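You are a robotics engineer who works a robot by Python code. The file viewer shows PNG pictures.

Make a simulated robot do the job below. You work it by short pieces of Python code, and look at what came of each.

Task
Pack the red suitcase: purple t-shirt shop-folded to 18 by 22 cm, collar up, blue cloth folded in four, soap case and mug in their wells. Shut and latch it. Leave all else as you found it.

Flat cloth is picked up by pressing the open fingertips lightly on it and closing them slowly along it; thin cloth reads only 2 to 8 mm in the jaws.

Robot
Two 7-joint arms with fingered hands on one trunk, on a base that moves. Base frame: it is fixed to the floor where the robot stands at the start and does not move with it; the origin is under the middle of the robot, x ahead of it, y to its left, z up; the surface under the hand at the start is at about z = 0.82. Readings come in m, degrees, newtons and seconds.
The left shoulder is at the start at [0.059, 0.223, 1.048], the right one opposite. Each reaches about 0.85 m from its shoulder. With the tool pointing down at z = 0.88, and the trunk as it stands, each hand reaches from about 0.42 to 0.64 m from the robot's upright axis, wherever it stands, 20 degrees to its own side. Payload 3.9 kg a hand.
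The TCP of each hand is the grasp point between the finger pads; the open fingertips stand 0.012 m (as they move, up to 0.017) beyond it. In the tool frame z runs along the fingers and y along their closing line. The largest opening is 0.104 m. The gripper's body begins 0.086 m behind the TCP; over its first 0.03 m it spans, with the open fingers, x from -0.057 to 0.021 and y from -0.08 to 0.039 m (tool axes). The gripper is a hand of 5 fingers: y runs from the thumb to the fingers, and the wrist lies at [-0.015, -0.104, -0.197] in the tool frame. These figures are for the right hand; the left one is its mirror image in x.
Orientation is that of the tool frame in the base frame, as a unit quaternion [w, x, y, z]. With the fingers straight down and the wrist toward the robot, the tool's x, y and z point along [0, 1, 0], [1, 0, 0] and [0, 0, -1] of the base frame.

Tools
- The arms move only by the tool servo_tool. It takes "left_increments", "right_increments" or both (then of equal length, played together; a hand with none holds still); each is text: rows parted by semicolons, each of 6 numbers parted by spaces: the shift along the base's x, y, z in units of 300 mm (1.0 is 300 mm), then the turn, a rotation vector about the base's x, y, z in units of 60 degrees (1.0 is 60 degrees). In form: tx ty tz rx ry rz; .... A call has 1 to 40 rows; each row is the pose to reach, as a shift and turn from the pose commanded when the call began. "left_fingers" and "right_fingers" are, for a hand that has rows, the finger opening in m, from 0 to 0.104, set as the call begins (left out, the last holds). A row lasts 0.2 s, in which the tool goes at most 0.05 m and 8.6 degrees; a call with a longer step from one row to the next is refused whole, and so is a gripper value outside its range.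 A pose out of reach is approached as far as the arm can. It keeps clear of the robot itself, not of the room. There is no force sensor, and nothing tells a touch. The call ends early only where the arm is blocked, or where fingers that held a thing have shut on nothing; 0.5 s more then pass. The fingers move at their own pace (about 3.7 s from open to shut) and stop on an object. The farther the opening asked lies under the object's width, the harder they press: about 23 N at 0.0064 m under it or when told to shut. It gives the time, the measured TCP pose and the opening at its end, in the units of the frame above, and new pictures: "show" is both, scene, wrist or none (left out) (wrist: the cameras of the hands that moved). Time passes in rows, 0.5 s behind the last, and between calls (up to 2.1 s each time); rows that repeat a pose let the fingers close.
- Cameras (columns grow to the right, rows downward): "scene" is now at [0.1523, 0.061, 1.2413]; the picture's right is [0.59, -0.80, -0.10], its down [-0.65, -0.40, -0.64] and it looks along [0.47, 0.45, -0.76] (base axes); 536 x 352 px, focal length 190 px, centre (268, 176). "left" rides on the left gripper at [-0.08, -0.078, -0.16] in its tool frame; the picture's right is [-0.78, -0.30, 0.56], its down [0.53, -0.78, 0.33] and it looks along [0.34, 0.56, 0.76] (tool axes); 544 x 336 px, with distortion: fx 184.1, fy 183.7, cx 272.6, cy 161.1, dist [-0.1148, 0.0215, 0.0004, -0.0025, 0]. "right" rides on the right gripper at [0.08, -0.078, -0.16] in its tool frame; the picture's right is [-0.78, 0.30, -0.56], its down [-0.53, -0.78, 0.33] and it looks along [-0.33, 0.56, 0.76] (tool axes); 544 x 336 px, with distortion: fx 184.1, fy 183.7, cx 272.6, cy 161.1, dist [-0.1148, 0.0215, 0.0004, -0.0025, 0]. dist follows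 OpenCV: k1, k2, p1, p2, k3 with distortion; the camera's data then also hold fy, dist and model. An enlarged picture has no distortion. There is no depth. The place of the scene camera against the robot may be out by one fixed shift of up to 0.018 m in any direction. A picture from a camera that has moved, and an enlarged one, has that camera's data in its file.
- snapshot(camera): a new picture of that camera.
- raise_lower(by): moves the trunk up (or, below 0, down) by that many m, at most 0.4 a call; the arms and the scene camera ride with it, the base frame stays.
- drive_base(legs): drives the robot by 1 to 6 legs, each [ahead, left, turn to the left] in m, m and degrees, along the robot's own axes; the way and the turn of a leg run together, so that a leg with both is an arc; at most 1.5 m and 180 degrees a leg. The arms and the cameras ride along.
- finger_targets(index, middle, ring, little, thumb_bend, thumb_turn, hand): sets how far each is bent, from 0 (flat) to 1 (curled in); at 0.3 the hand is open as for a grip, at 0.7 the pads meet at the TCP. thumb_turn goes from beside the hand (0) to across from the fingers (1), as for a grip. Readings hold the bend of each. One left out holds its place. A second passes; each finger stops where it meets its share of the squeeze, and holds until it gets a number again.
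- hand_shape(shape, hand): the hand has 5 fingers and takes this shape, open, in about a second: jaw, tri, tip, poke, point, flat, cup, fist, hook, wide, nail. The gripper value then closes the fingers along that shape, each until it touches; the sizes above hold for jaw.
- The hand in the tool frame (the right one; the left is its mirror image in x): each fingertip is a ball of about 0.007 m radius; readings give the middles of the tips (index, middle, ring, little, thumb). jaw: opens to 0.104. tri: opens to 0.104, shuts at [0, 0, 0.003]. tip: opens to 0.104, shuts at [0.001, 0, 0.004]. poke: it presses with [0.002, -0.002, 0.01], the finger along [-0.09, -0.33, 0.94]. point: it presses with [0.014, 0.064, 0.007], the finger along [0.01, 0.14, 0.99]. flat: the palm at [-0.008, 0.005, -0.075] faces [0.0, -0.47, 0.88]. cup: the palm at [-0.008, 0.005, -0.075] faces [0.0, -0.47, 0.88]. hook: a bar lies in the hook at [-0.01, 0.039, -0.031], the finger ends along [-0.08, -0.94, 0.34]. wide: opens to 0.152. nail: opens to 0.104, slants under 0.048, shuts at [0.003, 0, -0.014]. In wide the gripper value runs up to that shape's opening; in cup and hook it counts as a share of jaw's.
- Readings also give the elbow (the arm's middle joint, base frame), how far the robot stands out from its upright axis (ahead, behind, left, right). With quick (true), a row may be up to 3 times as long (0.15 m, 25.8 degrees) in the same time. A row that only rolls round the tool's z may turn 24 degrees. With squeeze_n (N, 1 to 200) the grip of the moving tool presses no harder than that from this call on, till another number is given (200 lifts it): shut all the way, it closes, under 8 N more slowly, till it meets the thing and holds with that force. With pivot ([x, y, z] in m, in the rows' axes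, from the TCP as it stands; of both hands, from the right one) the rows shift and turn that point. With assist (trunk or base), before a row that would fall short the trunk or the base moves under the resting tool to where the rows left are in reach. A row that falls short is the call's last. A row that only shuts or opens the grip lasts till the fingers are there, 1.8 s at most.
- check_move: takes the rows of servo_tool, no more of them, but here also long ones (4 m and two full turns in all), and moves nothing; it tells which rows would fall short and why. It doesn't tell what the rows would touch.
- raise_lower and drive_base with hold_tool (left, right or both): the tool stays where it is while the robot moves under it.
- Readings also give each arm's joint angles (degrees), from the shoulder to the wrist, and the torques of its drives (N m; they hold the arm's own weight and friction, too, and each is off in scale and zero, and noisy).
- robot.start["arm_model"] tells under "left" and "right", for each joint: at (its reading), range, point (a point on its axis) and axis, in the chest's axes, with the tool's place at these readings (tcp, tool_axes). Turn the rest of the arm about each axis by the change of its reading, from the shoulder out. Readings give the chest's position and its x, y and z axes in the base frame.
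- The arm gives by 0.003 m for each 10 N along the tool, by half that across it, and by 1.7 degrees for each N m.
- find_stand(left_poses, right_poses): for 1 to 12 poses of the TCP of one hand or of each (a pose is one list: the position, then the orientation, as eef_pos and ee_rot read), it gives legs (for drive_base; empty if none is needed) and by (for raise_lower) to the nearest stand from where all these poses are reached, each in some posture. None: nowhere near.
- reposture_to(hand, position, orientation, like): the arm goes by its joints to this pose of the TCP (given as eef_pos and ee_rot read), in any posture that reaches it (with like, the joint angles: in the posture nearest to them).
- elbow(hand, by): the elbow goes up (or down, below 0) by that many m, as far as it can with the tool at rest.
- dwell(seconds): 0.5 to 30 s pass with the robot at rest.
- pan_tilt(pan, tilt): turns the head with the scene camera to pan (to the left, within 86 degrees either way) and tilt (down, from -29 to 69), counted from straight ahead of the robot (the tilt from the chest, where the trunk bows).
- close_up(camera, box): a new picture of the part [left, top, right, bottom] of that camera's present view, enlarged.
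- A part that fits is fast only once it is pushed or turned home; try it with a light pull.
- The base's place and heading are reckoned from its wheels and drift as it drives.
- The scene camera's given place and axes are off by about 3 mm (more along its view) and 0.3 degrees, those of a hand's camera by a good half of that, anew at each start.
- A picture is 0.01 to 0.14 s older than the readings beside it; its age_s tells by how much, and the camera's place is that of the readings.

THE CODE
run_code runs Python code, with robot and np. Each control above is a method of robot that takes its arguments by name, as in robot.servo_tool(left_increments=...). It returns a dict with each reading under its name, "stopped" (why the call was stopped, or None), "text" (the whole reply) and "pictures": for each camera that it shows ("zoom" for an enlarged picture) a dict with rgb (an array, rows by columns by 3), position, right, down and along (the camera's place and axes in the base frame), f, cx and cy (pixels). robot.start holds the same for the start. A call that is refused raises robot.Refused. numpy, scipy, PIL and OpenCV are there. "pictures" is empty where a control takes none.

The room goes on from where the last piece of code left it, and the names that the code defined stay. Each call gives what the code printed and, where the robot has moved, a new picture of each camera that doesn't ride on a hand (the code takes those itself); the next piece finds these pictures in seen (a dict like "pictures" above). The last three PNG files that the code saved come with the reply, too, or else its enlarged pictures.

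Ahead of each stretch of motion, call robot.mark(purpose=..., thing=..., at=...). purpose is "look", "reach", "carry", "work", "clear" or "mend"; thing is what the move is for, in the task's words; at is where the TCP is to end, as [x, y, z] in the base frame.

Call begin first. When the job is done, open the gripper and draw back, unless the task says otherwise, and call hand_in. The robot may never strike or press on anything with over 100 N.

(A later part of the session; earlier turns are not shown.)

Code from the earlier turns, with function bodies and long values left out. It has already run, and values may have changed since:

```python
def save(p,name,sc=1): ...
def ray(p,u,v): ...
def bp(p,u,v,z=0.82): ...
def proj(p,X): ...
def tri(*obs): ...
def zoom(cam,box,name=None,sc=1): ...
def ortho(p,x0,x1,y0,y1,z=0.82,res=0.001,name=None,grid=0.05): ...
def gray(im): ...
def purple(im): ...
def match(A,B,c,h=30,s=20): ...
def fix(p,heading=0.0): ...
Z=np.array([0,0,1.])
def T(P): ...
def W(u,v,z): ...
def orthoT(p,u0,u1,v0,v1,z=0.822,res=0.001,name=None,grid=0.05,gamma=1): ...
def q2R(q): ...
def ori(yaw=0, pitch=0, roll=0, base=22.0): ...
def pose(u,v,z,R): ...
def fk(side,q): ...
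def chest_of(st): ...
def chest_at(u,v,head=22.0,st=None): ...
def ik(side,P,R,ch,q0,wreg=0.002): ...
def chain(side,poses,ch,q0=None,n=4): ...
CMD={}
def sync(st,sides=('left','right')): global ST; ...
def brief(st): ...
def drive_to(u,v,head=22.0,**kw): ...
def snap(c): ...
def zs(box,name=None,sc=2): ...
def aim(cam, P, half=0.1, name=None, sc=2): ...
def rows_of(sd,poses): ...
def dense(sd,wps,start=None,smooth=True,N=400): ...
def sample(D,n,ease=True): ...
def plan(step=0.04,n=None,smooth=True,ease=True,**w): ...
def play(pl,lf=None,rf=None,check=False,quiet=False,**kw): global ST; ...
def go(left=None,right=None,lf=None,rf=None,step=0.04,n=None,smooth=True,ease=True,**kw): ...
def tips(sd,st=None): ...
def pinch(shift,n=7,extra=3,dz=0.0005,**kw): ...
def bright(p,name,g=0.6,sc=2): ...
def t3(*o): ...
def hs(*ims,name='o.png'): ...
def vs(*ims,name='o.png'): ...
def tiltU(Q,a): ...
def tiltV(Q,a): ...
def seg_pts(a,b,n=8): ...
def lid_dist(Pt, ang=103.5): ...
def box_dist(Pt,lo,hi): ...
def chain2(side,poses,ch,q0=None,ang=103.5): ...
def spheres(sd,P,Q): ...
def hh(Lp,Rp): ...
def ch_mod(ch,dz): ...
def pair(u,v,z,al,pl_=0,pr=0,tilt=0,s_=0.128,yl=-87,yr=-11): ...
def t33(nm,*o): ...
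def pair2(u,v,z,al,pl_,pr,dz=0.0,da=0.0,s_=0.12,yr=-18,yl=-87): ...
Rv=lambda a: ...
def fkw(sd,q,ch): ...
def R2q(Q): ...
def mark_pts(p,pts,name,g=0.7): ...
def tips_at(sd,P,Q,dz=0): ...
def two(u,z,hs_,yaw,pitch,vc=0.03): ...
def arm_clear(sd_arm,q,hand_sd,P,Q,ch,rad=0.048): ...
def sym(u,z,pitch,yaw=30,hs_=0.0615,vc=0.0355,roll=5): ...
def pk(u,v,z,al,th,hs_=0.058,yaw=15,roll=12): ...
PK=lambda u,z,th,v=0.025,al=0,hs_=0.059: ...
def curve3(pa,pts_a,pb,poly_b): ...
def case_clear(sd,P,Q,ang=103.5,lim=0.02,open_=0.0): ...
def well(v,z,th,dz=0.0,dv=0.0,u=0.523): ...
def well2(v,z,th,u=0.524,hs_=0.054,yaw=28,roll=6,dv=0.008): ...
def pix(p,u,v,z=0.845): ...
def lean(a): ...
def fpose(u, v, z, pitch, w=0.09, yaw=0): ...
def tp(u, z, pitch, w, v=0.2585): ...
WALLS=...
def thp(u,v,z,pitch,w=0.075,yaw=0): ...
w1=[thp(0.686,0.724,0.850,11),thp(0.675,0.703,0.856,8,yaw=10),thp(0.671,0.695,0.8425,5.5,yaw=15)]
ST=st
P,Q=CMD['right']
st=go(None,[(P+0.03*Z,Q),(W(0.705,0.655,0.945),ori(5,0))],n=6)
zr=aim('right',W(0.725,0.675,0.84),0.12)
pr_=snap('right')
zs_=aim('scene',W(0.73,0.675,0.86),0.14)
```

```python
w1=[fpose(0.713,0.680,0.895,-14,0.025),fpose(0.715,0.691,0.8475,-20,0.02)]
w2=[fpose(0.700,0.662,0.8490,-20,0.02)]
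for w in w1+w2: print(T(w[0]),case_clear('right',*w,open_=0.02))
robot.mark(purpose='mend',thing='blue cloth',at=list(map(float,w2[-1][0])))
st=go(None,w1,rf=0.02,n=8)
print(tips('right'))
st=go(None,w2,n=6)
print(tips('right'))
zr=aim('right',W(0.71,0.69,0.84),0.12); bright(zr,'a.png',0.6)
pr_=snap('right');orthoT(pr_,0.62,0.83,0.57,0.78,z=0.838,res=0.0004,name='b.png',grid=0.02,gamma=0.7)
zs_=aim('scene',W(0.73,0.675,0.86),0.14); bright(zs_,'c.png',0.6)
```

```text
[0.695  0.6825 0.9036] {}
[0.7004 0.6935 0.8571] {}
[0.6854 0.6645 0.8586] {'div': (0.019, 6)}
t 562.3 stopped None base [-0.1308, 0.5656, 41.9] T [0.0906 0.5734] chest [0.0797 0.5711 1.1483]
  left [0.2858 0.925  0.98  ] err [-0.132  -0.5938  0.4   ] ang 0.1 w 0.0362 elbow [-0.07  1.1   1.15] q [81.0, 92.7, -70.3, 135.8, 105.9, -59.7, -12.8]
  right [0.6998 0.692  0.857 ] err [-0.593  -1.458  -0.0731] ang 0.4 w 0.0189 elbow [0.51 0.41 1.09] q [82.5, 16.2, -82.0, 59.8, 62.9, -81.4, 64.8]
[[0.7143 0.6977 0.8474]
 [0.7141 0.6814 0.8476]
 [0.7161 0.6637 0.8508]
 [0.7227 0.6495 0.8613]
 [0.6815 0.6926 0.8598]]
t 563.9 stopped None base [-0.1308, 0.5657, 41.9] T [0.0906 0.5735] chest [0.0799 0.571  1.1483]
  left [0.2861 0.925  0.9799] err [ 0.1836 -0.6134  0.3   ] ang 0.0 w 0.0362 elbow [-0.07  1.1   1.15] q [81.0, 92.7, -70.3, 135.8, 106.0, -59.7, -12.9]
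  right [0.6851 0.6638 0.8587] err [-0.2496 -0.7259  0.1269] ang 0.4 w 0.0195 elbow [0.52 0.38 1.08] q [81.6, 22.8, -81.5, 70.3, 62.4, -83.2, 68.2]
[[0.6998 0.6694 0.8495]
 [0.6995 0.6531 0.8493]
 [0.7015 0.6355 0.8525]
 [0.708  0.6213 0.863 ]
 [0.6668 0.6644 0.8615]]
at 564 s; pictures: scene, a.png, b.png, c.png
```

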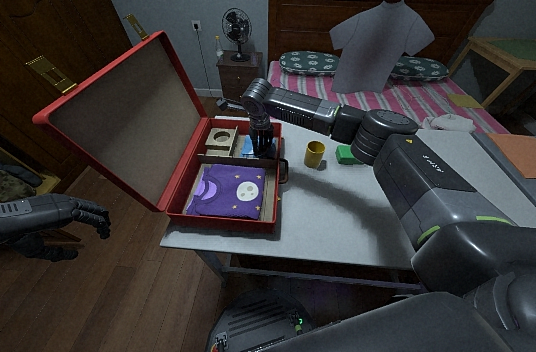

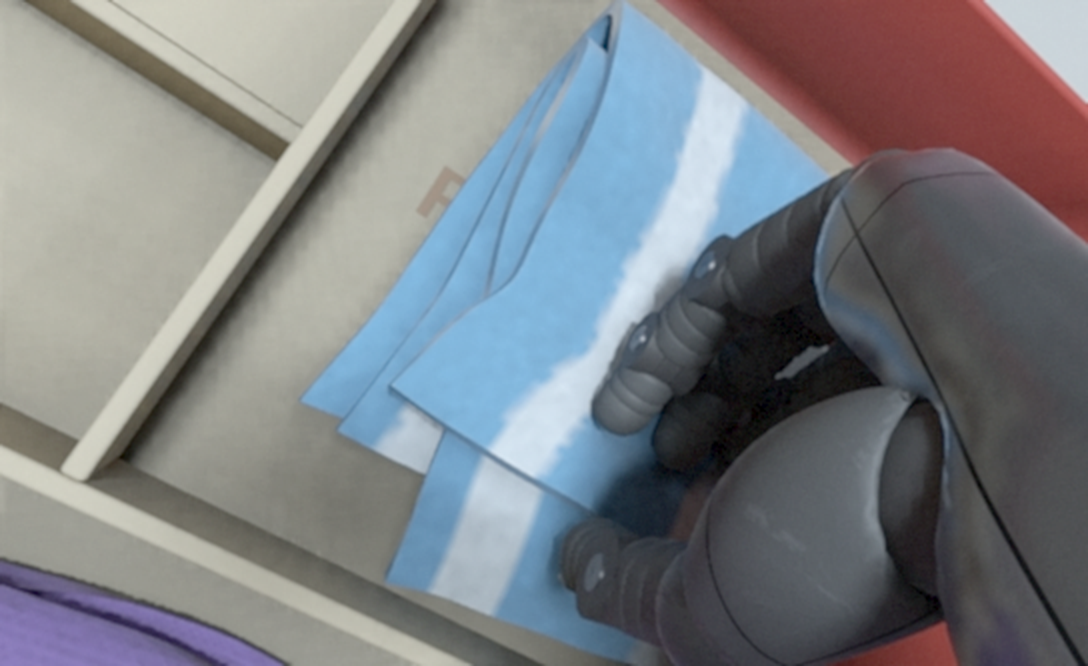

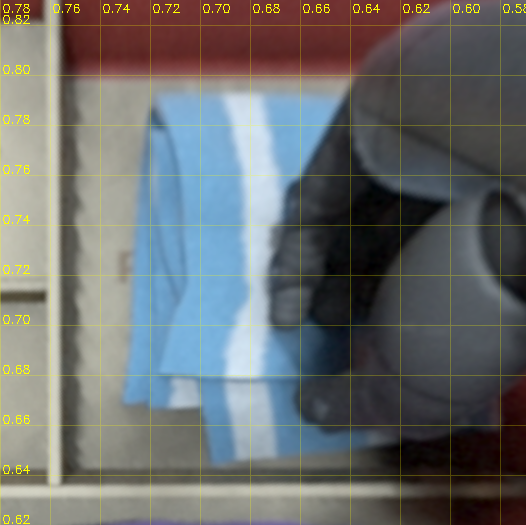

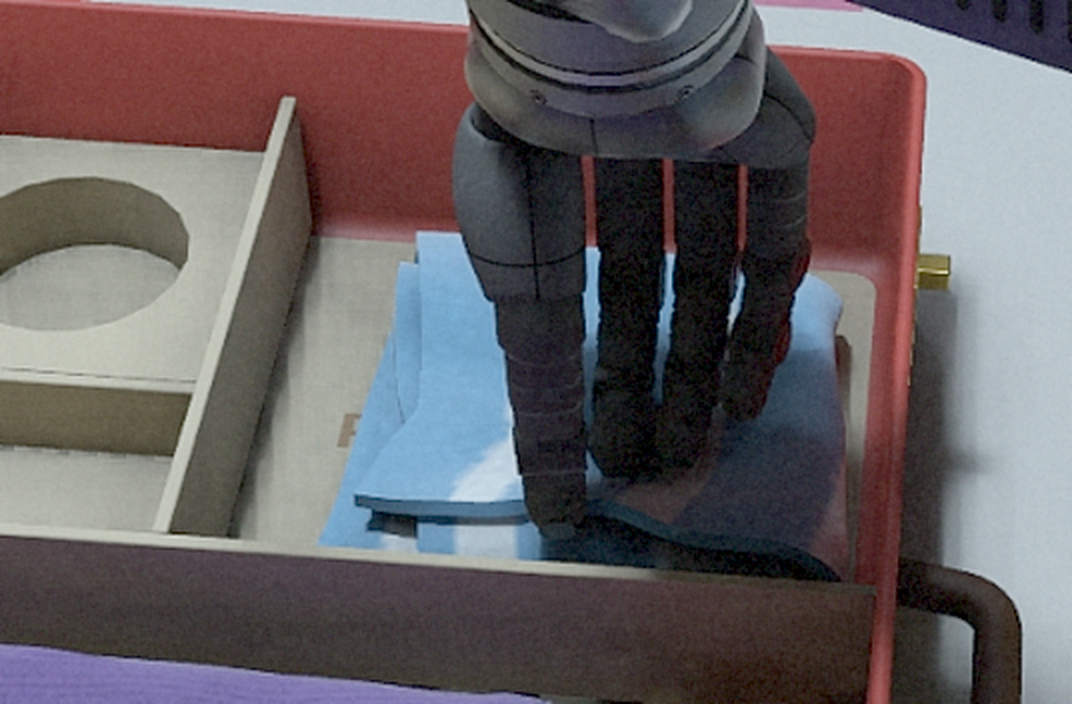

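```python
st=go(None,[fpose(0.711,0.676,0.8485,-20,0.02)],n=4,quiet=True)
pr_=snap('right');orthoT(pr_,0.62,0.83,0.57,0.78,z=0.838,res=0.0004,name='a.png',grid=0.02,gamma=0.7)
P,Q=CMD['right']
robot.mark(purpose='clear',thing='blue cloth',at=list(map(float,W(0.70,0.64,0.95))))
st=go(None,[(P+0.03*Z,Q),(W(0.705,0.645,0.95),ori(0,-3))],n=6)
pr_=snap('right');orthoT(pr_,0.62,0.83,0.57,0.78,z=0.838,res=0.0004,name='b.png',grid=0.02,gamma=0.7)
zs_=aim('scene',W(0.73,0.675,0.86),0.14); bright(zs_,'c.png',0.6)
```

```text
t 566.8 stopped None base [-0.1308, 0.5657, 41.9] T [0.0906 0.5735] chest [0.0796 0.5705 1.1488]
  left [0.2858 0.9248 0.98  ] err [-0.1142 -0.8167  0.4   ] ang 0.0 w 0.0362 elbow [-0.07  1.1   1.15] q [80.9, 92.7, -70.4, 135.7, 106.0, -59.5, -13.0]
  right [0.7042 0.6442 0.9501] err [-0.7974 -0.7901  0.1   ] ang 0.4 w 0.0176 elbow [0.52 0.34 1.13] q [89.0, 29.7, -82.3, 86.5, 52.6, -86.6, 76.2]
at 567 s; pictures: scene, a.png, b.png, c.png
```

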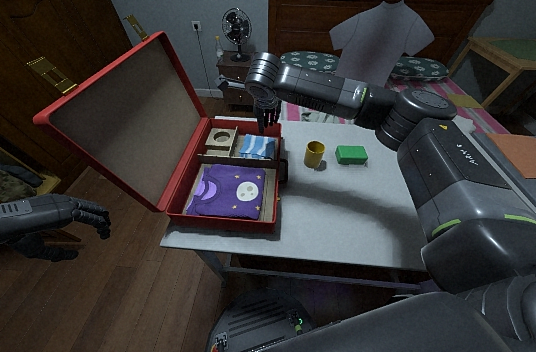

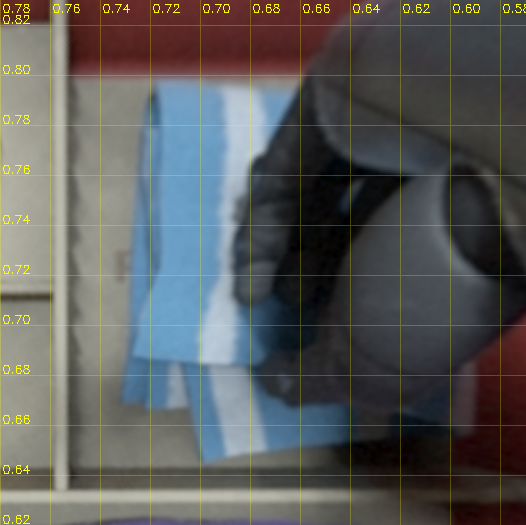

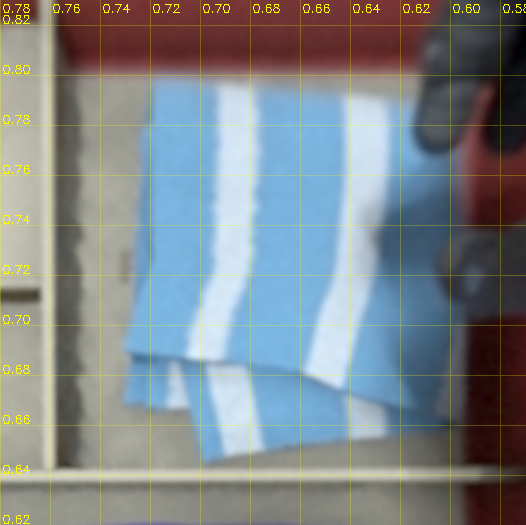

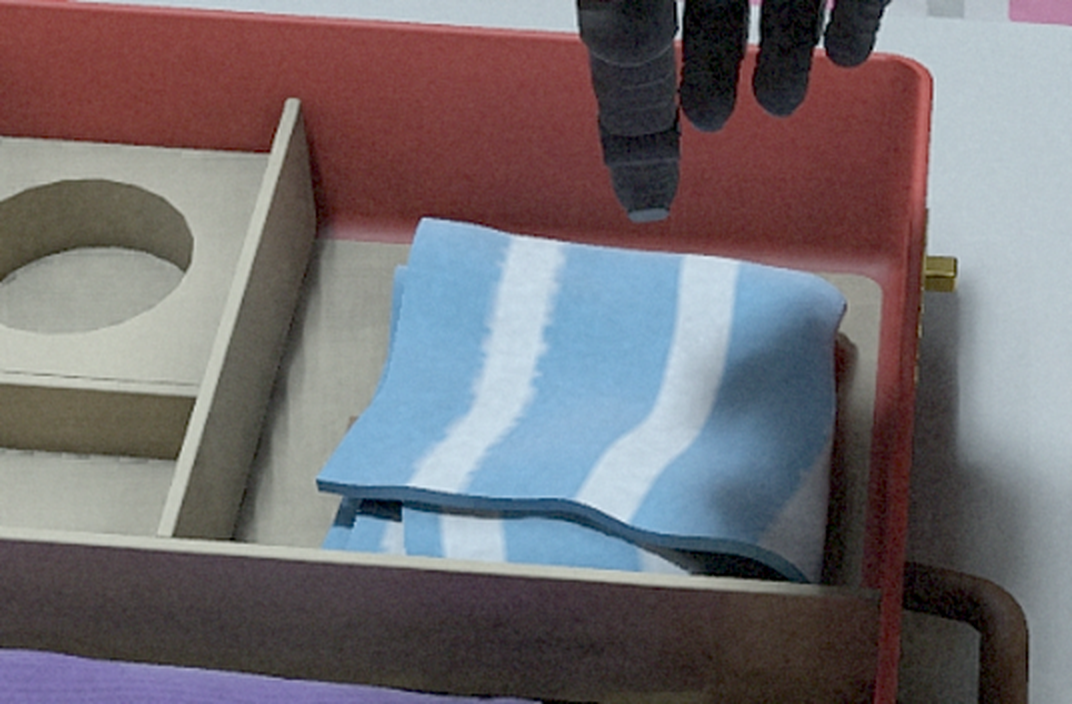

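```python
robot.mark(purpose='mend',thing='blue cloth',at=list(map(float,W(0.682,0.71,0.843))))
st=robot.hand_shape(shape='poke',hand='right');ST=st
print(np.array(ST['right_fingertips']),ST['right_bend'])
zs_=aim('scene',CMD['right'][0]+0.02*Z,0.12); bright(zs_,'a.png',0.5)
zr=aim('right',CMD['right'][0],0.10); bright(zr,'b.png',0.5)
pl_=snap('left');bright(pl_,'c.png',0.6)
```

```text
[[ 0.0009  0.013   0.0056]
 [-0.009  -0.003  -0.0464]
 [-0.0252 -0.0069 -0.0495]
 [-0.0384 -0.0096 -0.0556]
 [ 0.037   0.0388 -0.0308]] [0.6, 0.92, 0.92, 0.92, 0.0, 0.07]
at 568 s; pictures: scene, a.png, b.png, c.png
```

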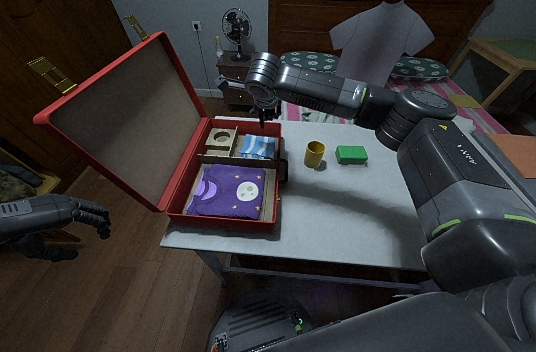

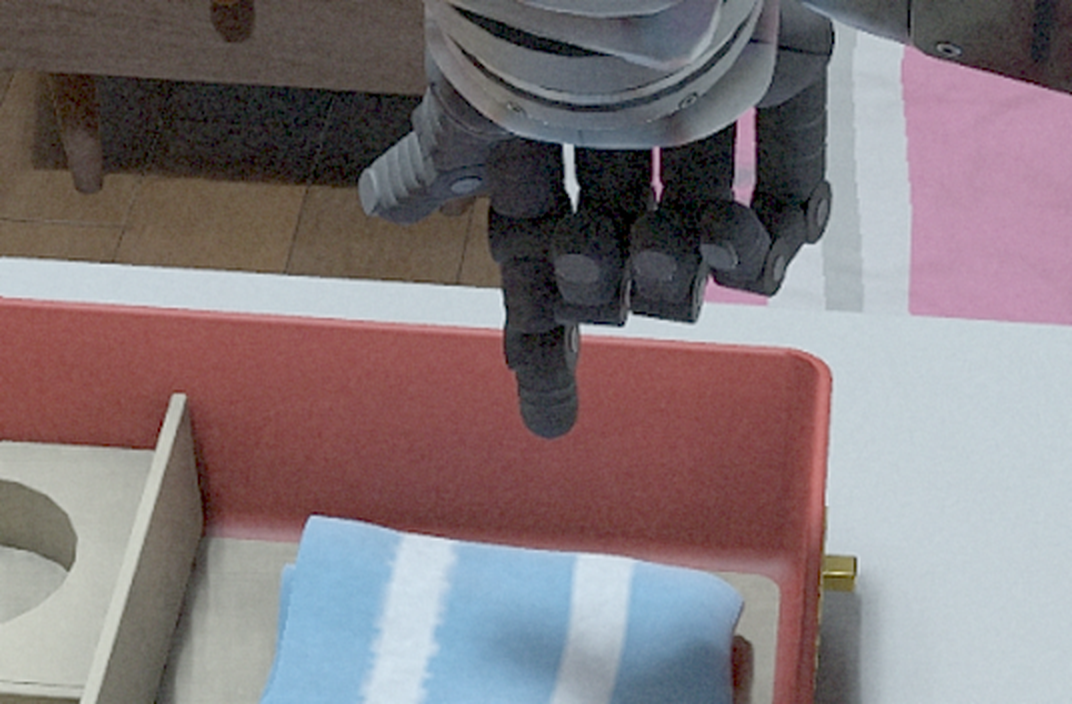

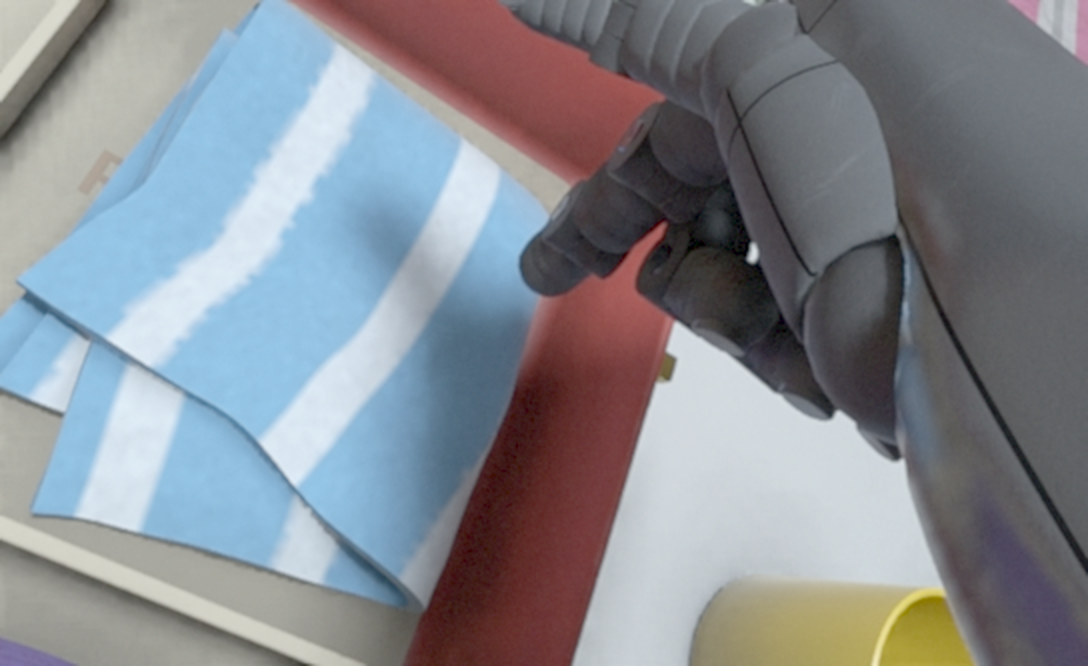

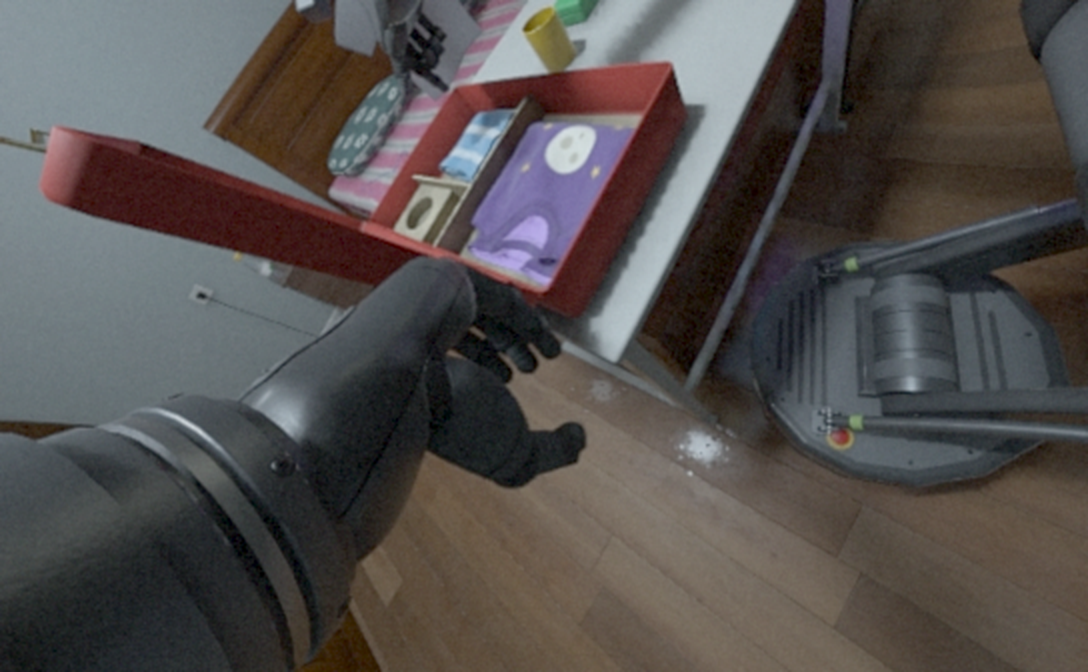

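```python
Q=ori(0,8)
st=go(None,[(W(0.672,0.683,0.895),Q)],n=7)
print(np.array(ST['right_fingertips']),ST['right_bend']);print(tips('right'))
zs_=aim('scene',CMD['right'][0]+0.02*Z,0.12); bright(zs_,'a.png',0.5)
zr=aim('right',CMD['right'][0],0.10); bright(zr,'b.png',0.5)
zl=aim('left',CMD['right'][0],0.12); bright(zl,'c.png',0.5)
```

```text
t 570.9 stopped None base [-0.1308, 0.5657, 41.9] T [0.0906 0.5735] chest [0.08   0.5712 1.1471]
  left [0.2859 0.9249 0.98  ] err [-0.0393 -0.6312  0.4   ] ang 0.0 w 0.0362 elbow [-0.07  1.1   1.15] q [81.1, 92.7, -70.1, 135.8, 106.1, -59.9, -12.8]
  right [0.6721 0.6821 0.8956] err [ 0.0599 -0.8894  0.6   ] ang 0.1 w 0.0 elbow [0.52 0.36 1.1 ] q [84.2, 25.1, -89.5, 94.2, 36.4, -87.6, 91.7]
[[ 0.0023 -0.0005  0.0026]
 [-0.0091 -0.0051 -0.0464]
 [-0.0247 -0.0064 -0.0547]
 [-0.0372 -0.0074 -0.0624]
 [ 0.0065 -0.0027 -0.0417]] [0.71, 0.93, 0.95, 0.96, 1.0, 1.0]
[[0.6719 0.6844 0.893 ]
 [0.6606 0.6731 0.9409]
 [0.6581 0.6575 0.9489]
 [0.6561 0.645  0.9564]
 [0.6637 0.6887 0.9365]]
at 571 s; pictures: scene, a.png, b.png, c.png
```

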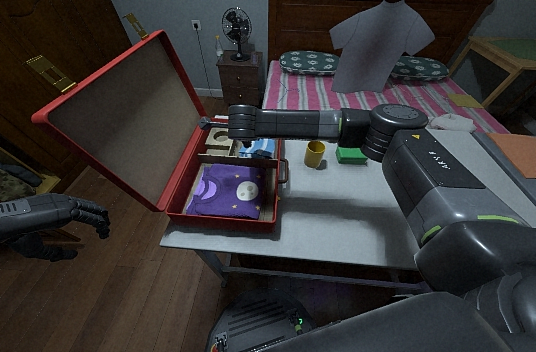

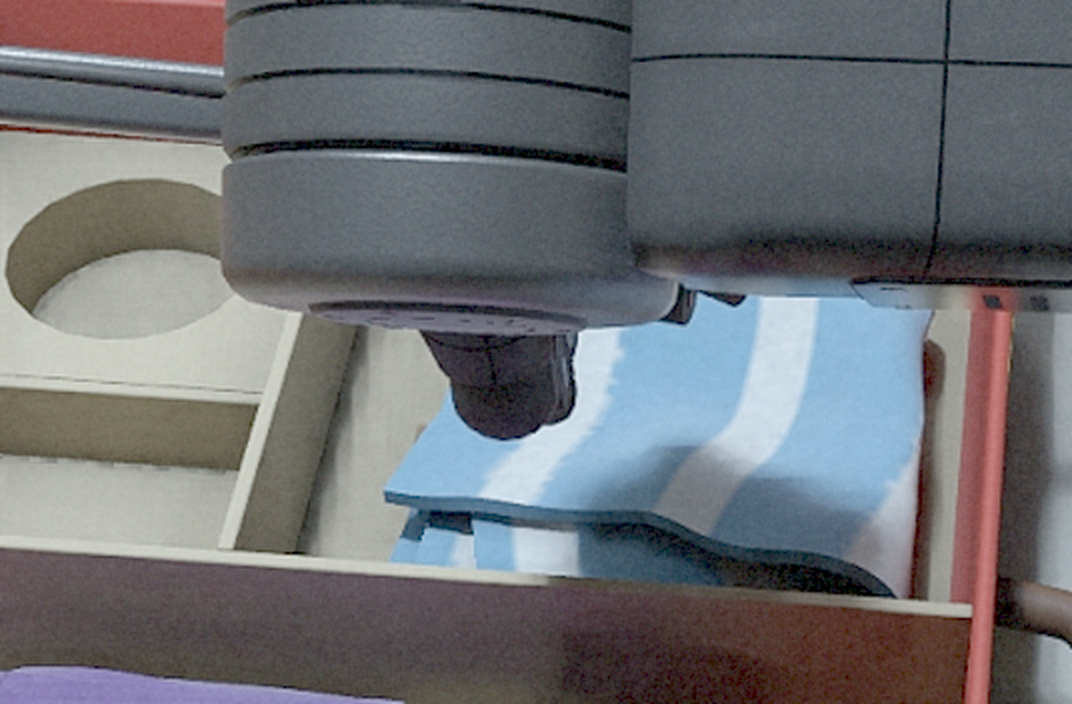

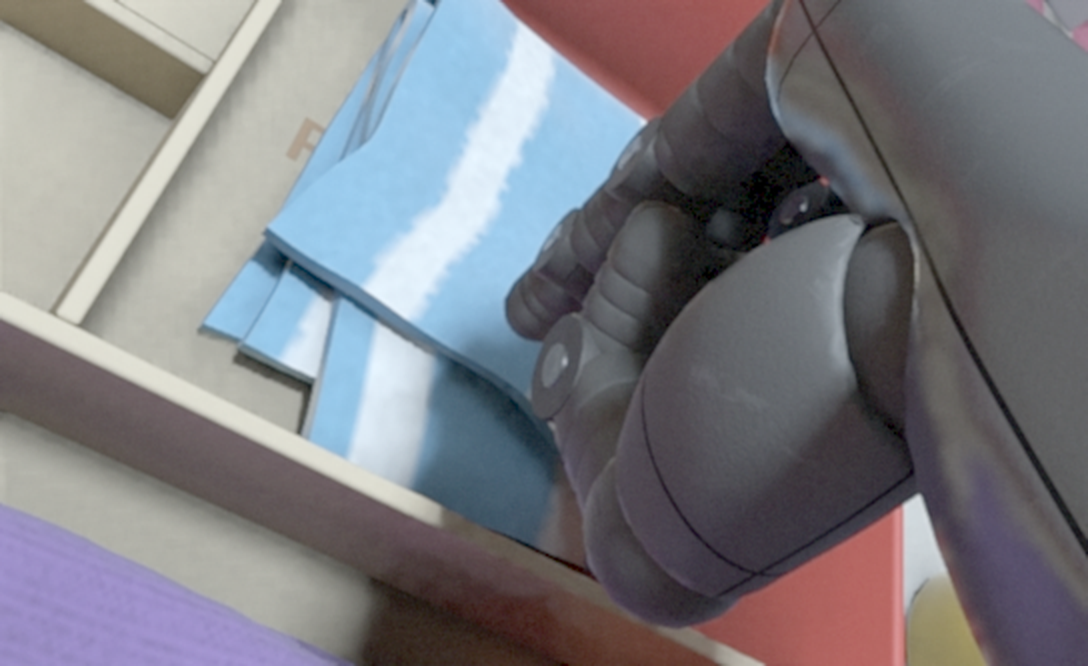

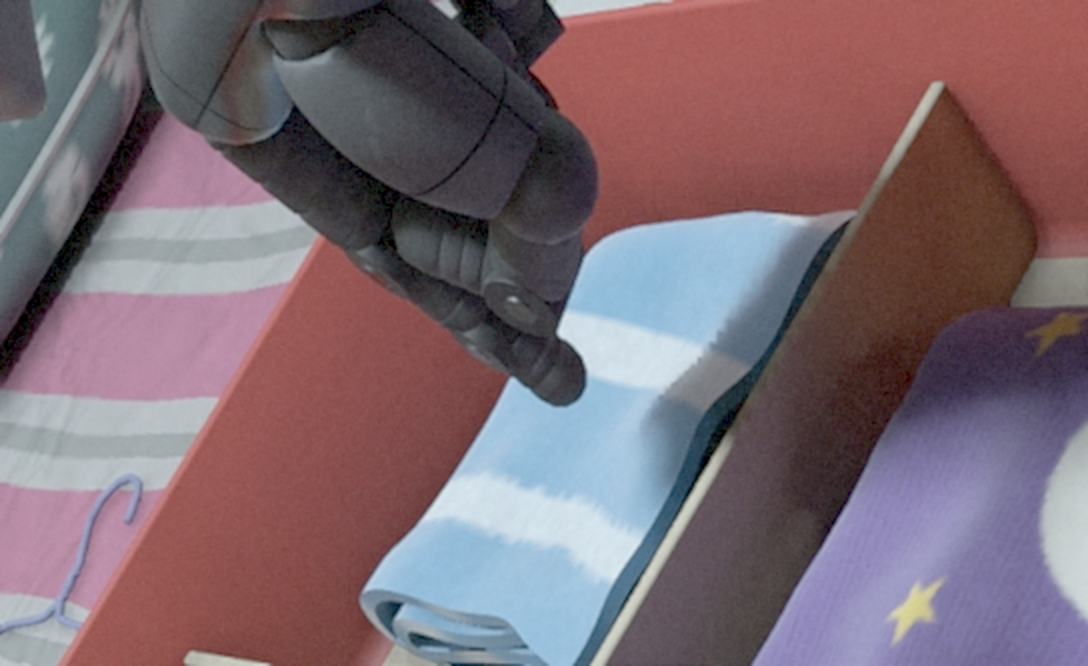

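```python
P,Q=np.array(ST['right_eef_pos']),q2R(ST['right_ee_rot'])
X=t3((zr,556,365),(zl,515,303));ip=Q.inv().apply(X-P);print('IP cap',ip)
X=t3((zr,640,560),(zl,550,185));mcp=Q.inv().apply(X-P);print('MCP',mcp)
ip[0]=0.003
tipc=np.array([0.0023,-0.0005,0.0026])
def pk_(u,v,z,pitch,yaw=0):
    Q=ori(yaw,pitch);return (W(u,v,z)-Q.apply(tipc),Q)
for yaw in (0,20):
  for pt in (0,-10,-18,-25):
    P,Q=pk_(0.669,0.684,0.8405,pt,yaw)
    print(yaw,pt,[ (T(P+Q.apply(c)).round(3),round(box_dist(T(P+Q.apply(c)),*WALLS['div'])-r,4)) for c,r in ((ip,0.011),(mcp,0.014))])
```

```text
[0.65   0.693  0.9194] [0.0009 0.0009]
IP cap [ 0.0108 -0.0186 -0.0267]
[0.6189 0.6859 0.9404] [0.0006 0.0006]
MCP [ 0.0037 -0.0464 -0.0517]
0 0 [(array([0.651, 0.685, 0.87 ]), np.float64(-0.0021)), (array([0.623, 0.685, 0.895]), np.float64(0.0089))]
0 -10 [(array([0.656, 0.685, 0.872]), np.float64(0.0032)), (array([0.633, 0.685, 0.902]), np.float64(0.0121))]
0 -18 [(array([0.661, 0.685, 0.874]), np.float64(0.0078)), (array([0.642, 0.685, 0.906]), np.float64(0.0164))]
0 -25 [(array([0.665, 0.685, 0.875]), np.float64(0.0119)), (array([0.65 , 0.685, 0.909]), np.float64(0.0202))]
20 0 [(array([0.652, 0.678, 0.87 ]), np.float64(-0.0013)), (array([0.625, 0.67 , 0.895]), np.float64(0.0076))]
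20 -10 [(array([0.657, 0.68 , 0.872]), np.float64(0.0038)), (array([0.635, 0.673, 0.902]), np.float64(0.012))]
20 -18 [(array([0.661, 0.682, 0.874]), np.float64(0.008)), (array([0.643, 0.676, 0.906]), np.float64(0.0164))]
20 -25 [(array([0.665, 0.683, 0.875]), np.float64(0.0119)), (array([0.651, 0.679, 0.909]), np.float64(0.0204))]
at 571 s; pictures: none, as the robot has not moved
```

```python
st=go(None,[pk_(0.670,0.684,0.870,-10),pk_(0.669,0.684,0.8405,-12)],n=6)
print(tips('right')[0])
zr=aim('right',W(0.69,0.70,0.84),0.10); bright(zr,'a.png',0.6)
st=go(None,[pk_(0.674,0.695,0.8405,-8),pk_(0.681,0.707,0.8410,-2)],n=6)
print(tips('right')[0])
zr=aim('right',W(0.70,0.71,0.84),0.10); bright(zr,'b.png',0.6)
pr_=snap('right');orthoT(pr_,0.62,0.83,0.57,0.78,z=0.836,res=0.0004,name='c.png',grid=0.02,gamma=0.7)
```

```text
t 572.5 stopped None base [-0.1308, 0.5657, 41.9] T [0.0906 0.5735] chest [0.0798 0.571  1.1481]
  left [0.286  0.9249 0.98  ] err [ 0.0534 -0.6687  0.4   ] ang 0.0 w 0.0362 elbow [-0.07  1.1   1.15] q [81.0, 92.7, -70.2, 135.8, 106.0, -59.7, -12.9]
  right [0.6699 0.6808 0.844 ] err [-0.1097 -0.8819  1.0608] ang 0.2 w 0.0 elbow [0.51 0.38 1.08] q [80.4, 22.8, -85.1, 78.5, 53.8, -81.5, 78.2]
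[0.6689 0.6831 0.8416]
t 574.3 stopped None base [-0.1308, 0.5657, 41.9] T [0.0906 0.5735] chest [0.0795 0.5711 1.148 ]
  left [0.2856 0.9248 0.9801] err [-0.2997 -0.7417  0.5   ] ang 0.2 w 0.0362 elbow [-0.07  1.1   1.15] q [81.0, 92.7, -70.2, 135.8, 106.0, -59.7, -12.8]
  right [0.681  0.704  0.8447] err [-0.5596 -0.6526  1.119 ] ang 0.1 w 0.0 elbow [0.51 0.39 1.08] q [80.4, 19.6, -88.1, 79.5, 43.3, -80.6, 84.8]
[0.683  0.7062 0.8413]
at 574 s; pictures: scene, a.png, b.png, c.png
```

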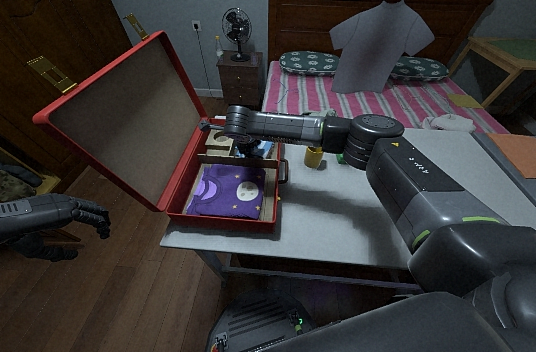

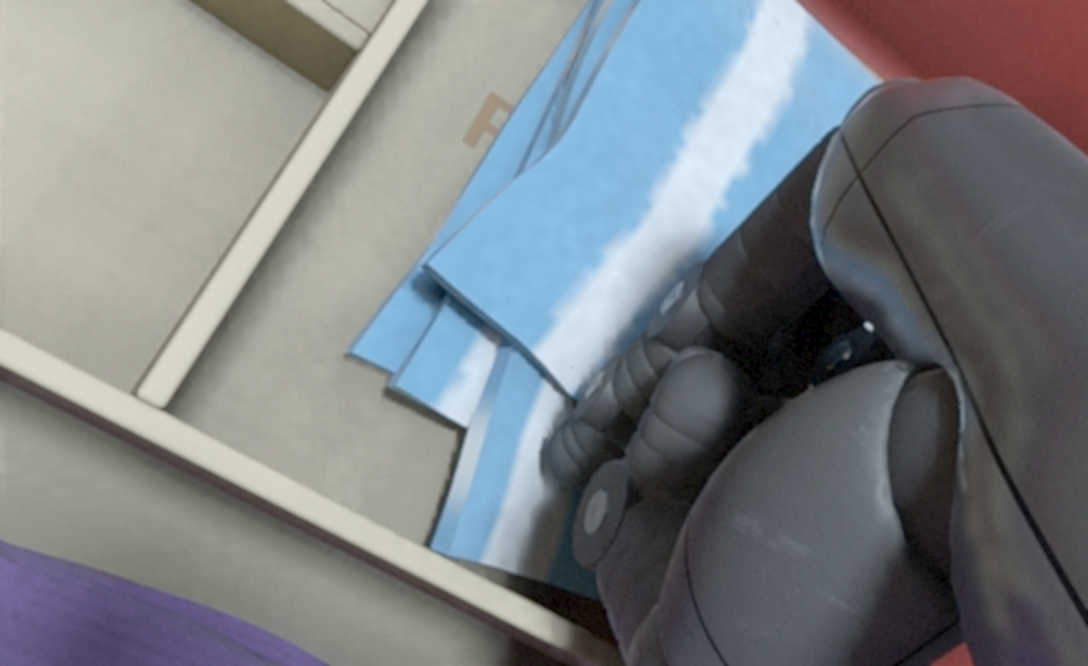

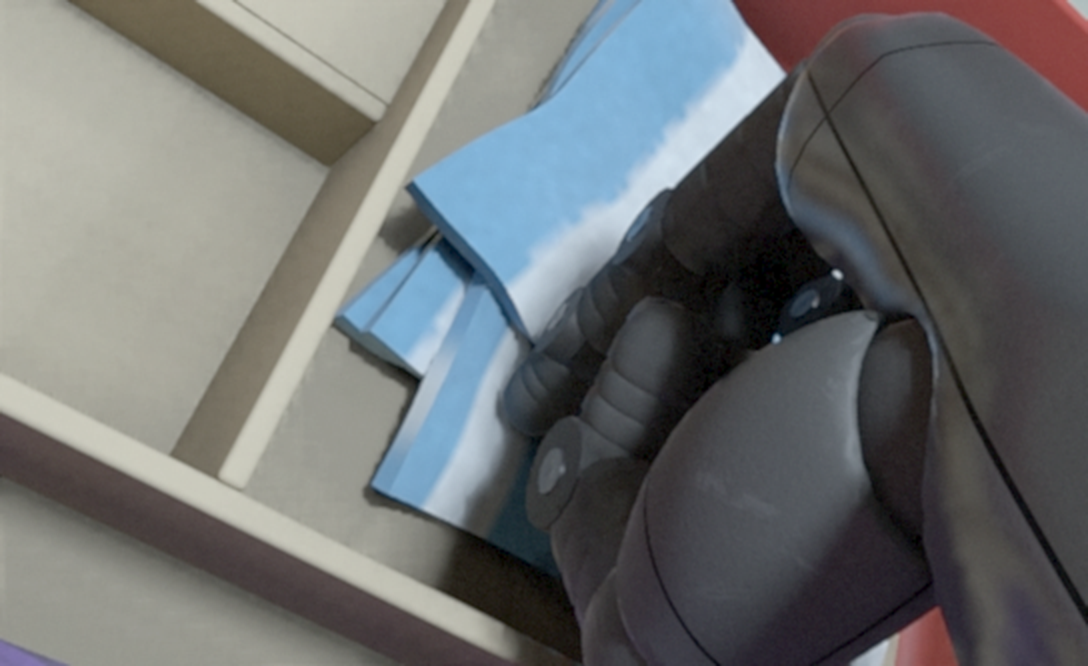

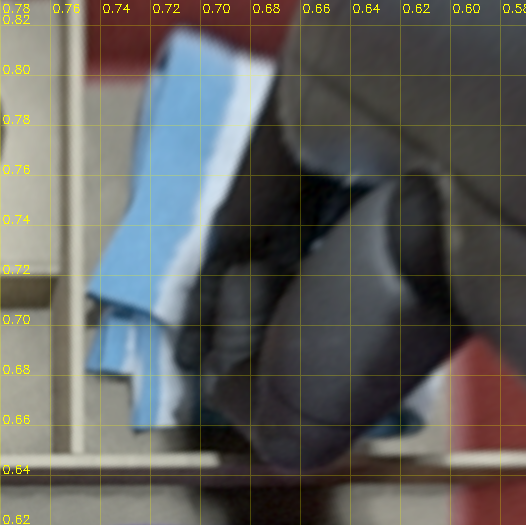

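```python
st=go(None,[pk_(0.674,0.700,0.8410,-8)],n=3,quiet=True)
P,Q=CMD['right']
robot.mark(purpose='clear',thing='blue cloth',at=list(map(float,W(0.70,0.65,0.945))))
st=go(None,[(P+0.03*Z,Q),(W(0.70,0.65,0.945),ori(0,-3))],n=6)
pr_=snap('right');orthoT(pr_,0.62,0.83,0.57,0.78,z=0.836,res=0.0004,name='a.png',grid=0.02,gamma=0.7)
zs_=aim('scene',W(0.73,0.675,0.86),0.14); bright(zs_,'b.png',0.6)
zl=aim('left',W(0.73,0.69,0.85),0.12); bright(zl,'c.png',0.5)
```

```text
t 577.1 stopped None base [-0.1308, 0.5657, 41.9] T [0.0906 0.5735] chest [0.0799 0.5705 1.1479]
  left [0.286  0.9248 0.98  ] err [ 0.0159 -0.7614  0.4   ] ang 0.0 w 0.0362 elbow [-0.07  1.1   1.15] q [81.0, 92.7, -70.2, 135.7, 106.1, -59.7, -13.0]
  right [0.7003 0.649  0.946 ] err [ 0.3196 -0.9856  1.    ] ang 0.2 w 0.0 elbow [0.52 0.34 1.12] q [88.6, 29.1, -82.2, 86.6, 52.4, -86.9, 76.6]
at 577 s; pictures: scene, a.png, b.png, c.png
```

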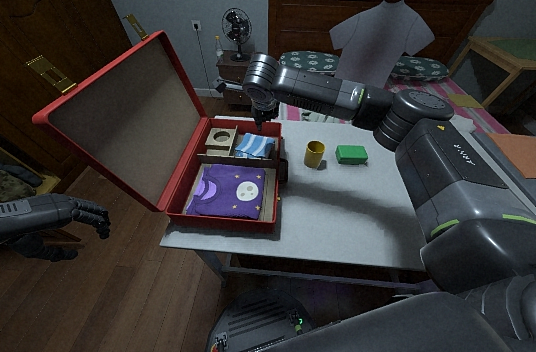

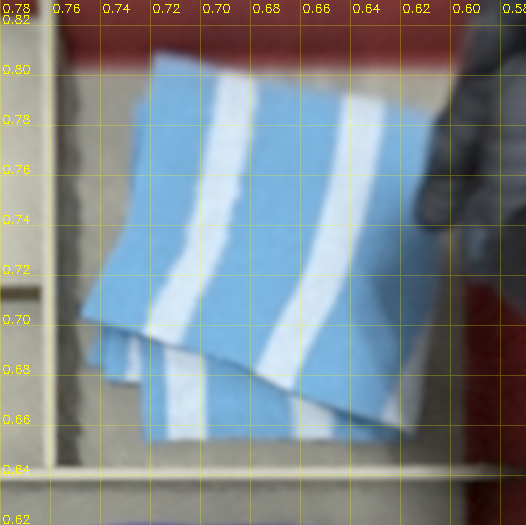

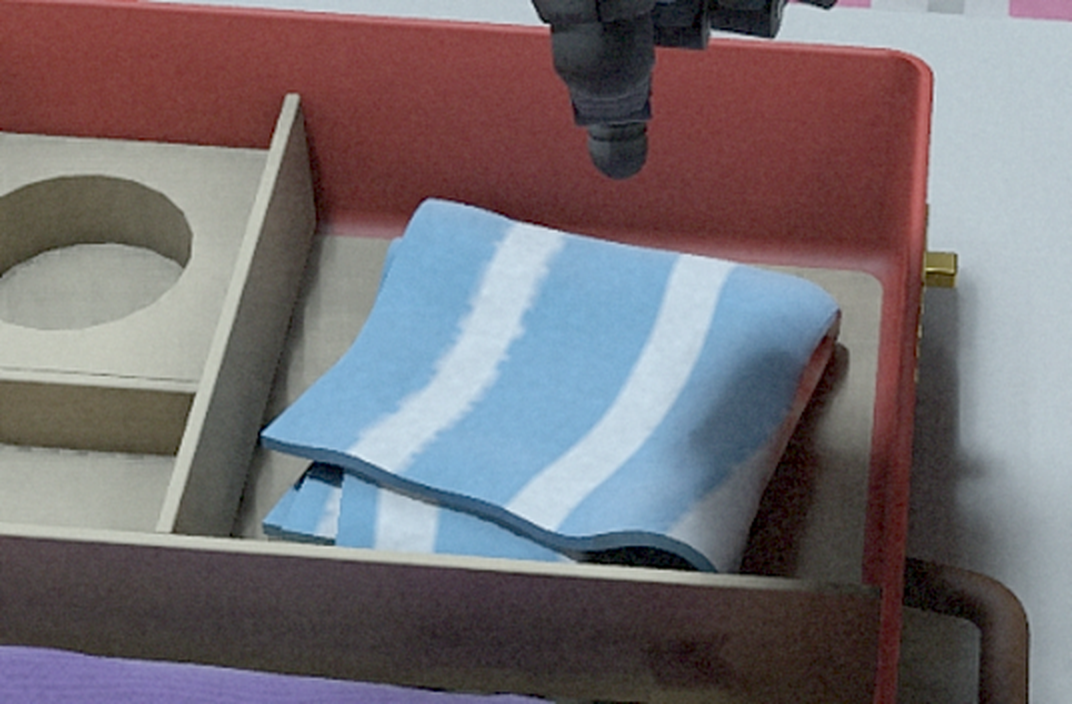

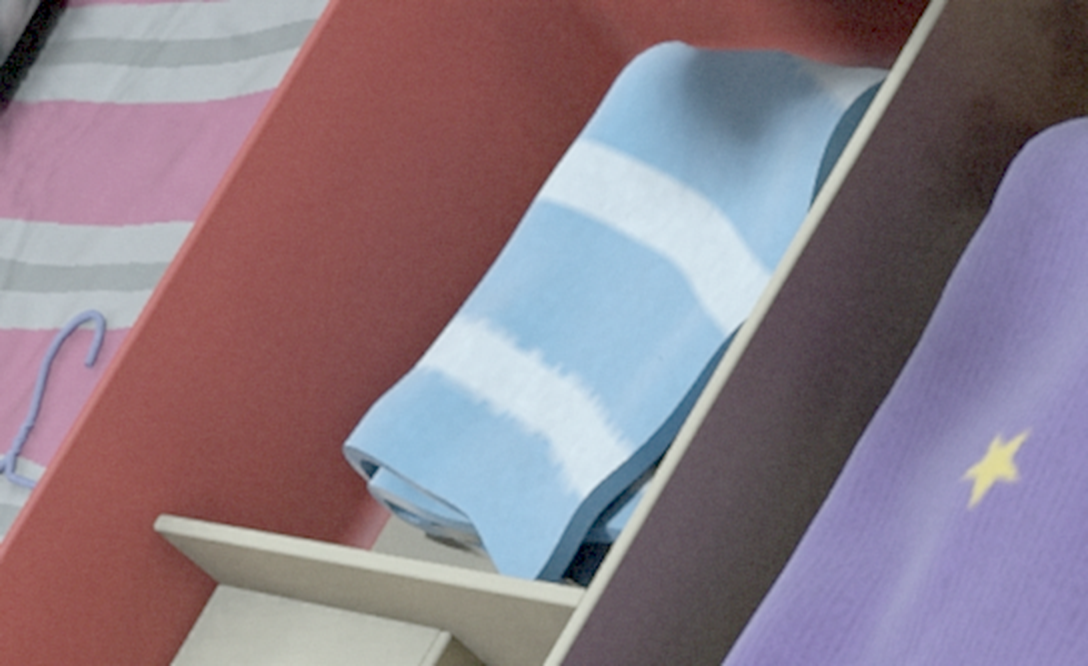

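```python
w1=[pk_(0.685,0.68,0.925,4,50),pk_(0.664,0.704,0.89,10,90),pk_(0.6605,0.706,0.850,10,90)]
for w in w1+[pk_(0.6605,0.706,0.837,10,90)]:
    P,Q=w;print([round(box_dist(T(P+Q.apply(c)),*WALLS['div'])-r,4) for c,r in ((ip,0.011),(mcp,0.014),(np.array([0,-0.04,-0.075]),0.024))])
t=go(None,w1,step=0.03,check=True)
if 'every row' in t:
    robot.mark(purpose='mend',thing='blue cloth',at=list(map(float,pk_(0.672,0.72,0.838,10,90)[0])))
    st=go(None,w1,step=0.03)
    print(tips('right')[0])
    zr=aim('right',W(0.675,0.71,0.835),0.07); bright(zr,'a.png',0.6)
    pr_=snap('right');orthoT(pr_,0.62,0.83,0.57,0.78,z=0.833,res=0.0004,name='b.png',grid=0.02,gamma=0.7)
    zs_=aim('scene',W(0.68,0.70,0.87),0.10); bright(zs_,'c.png',0.6)
```

```text
[np.float64(0.0714), np.float64(0.0865), np.float64(0.1007)]
[np.float64(0.034), np.float64(0.049), np.float64(0.063)]
[np.float64(0.0068), np.float64(0.012), np.float64(0.0243)]
[np.float64(0.0068), np.float64(0.0043), np.float64(0.013)]
every row is in reach
t 581.4 stopped None base [-0.1308, 0.5657, 41.9] T [0.0906 0.5735] chest [0.08   0.5708 1.1477]
  left [0.286 0.925 0.98 ] err [ 0.0909 -0.576   0.4   ] ang 0.0 w 0.0362 elbow [-0.07  1.1   1.15] q [81.0, 92.7, -70.2, 135.8, 106.1, -59.7, -12.9]
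  right [0.6627 0.7052 0.853 ] err [-0.0749 -0.8531  0.3527] ang 0.3 w 0.0 elbow [0.5  0.32 1.04] q [71.8, 31.7, -73.7, 72.0, 101.3, -50.4, -43.2]
[0.6594 0.706  0.8497]
at 581 s; pictures: scene, a.png, b.png, c.png
```

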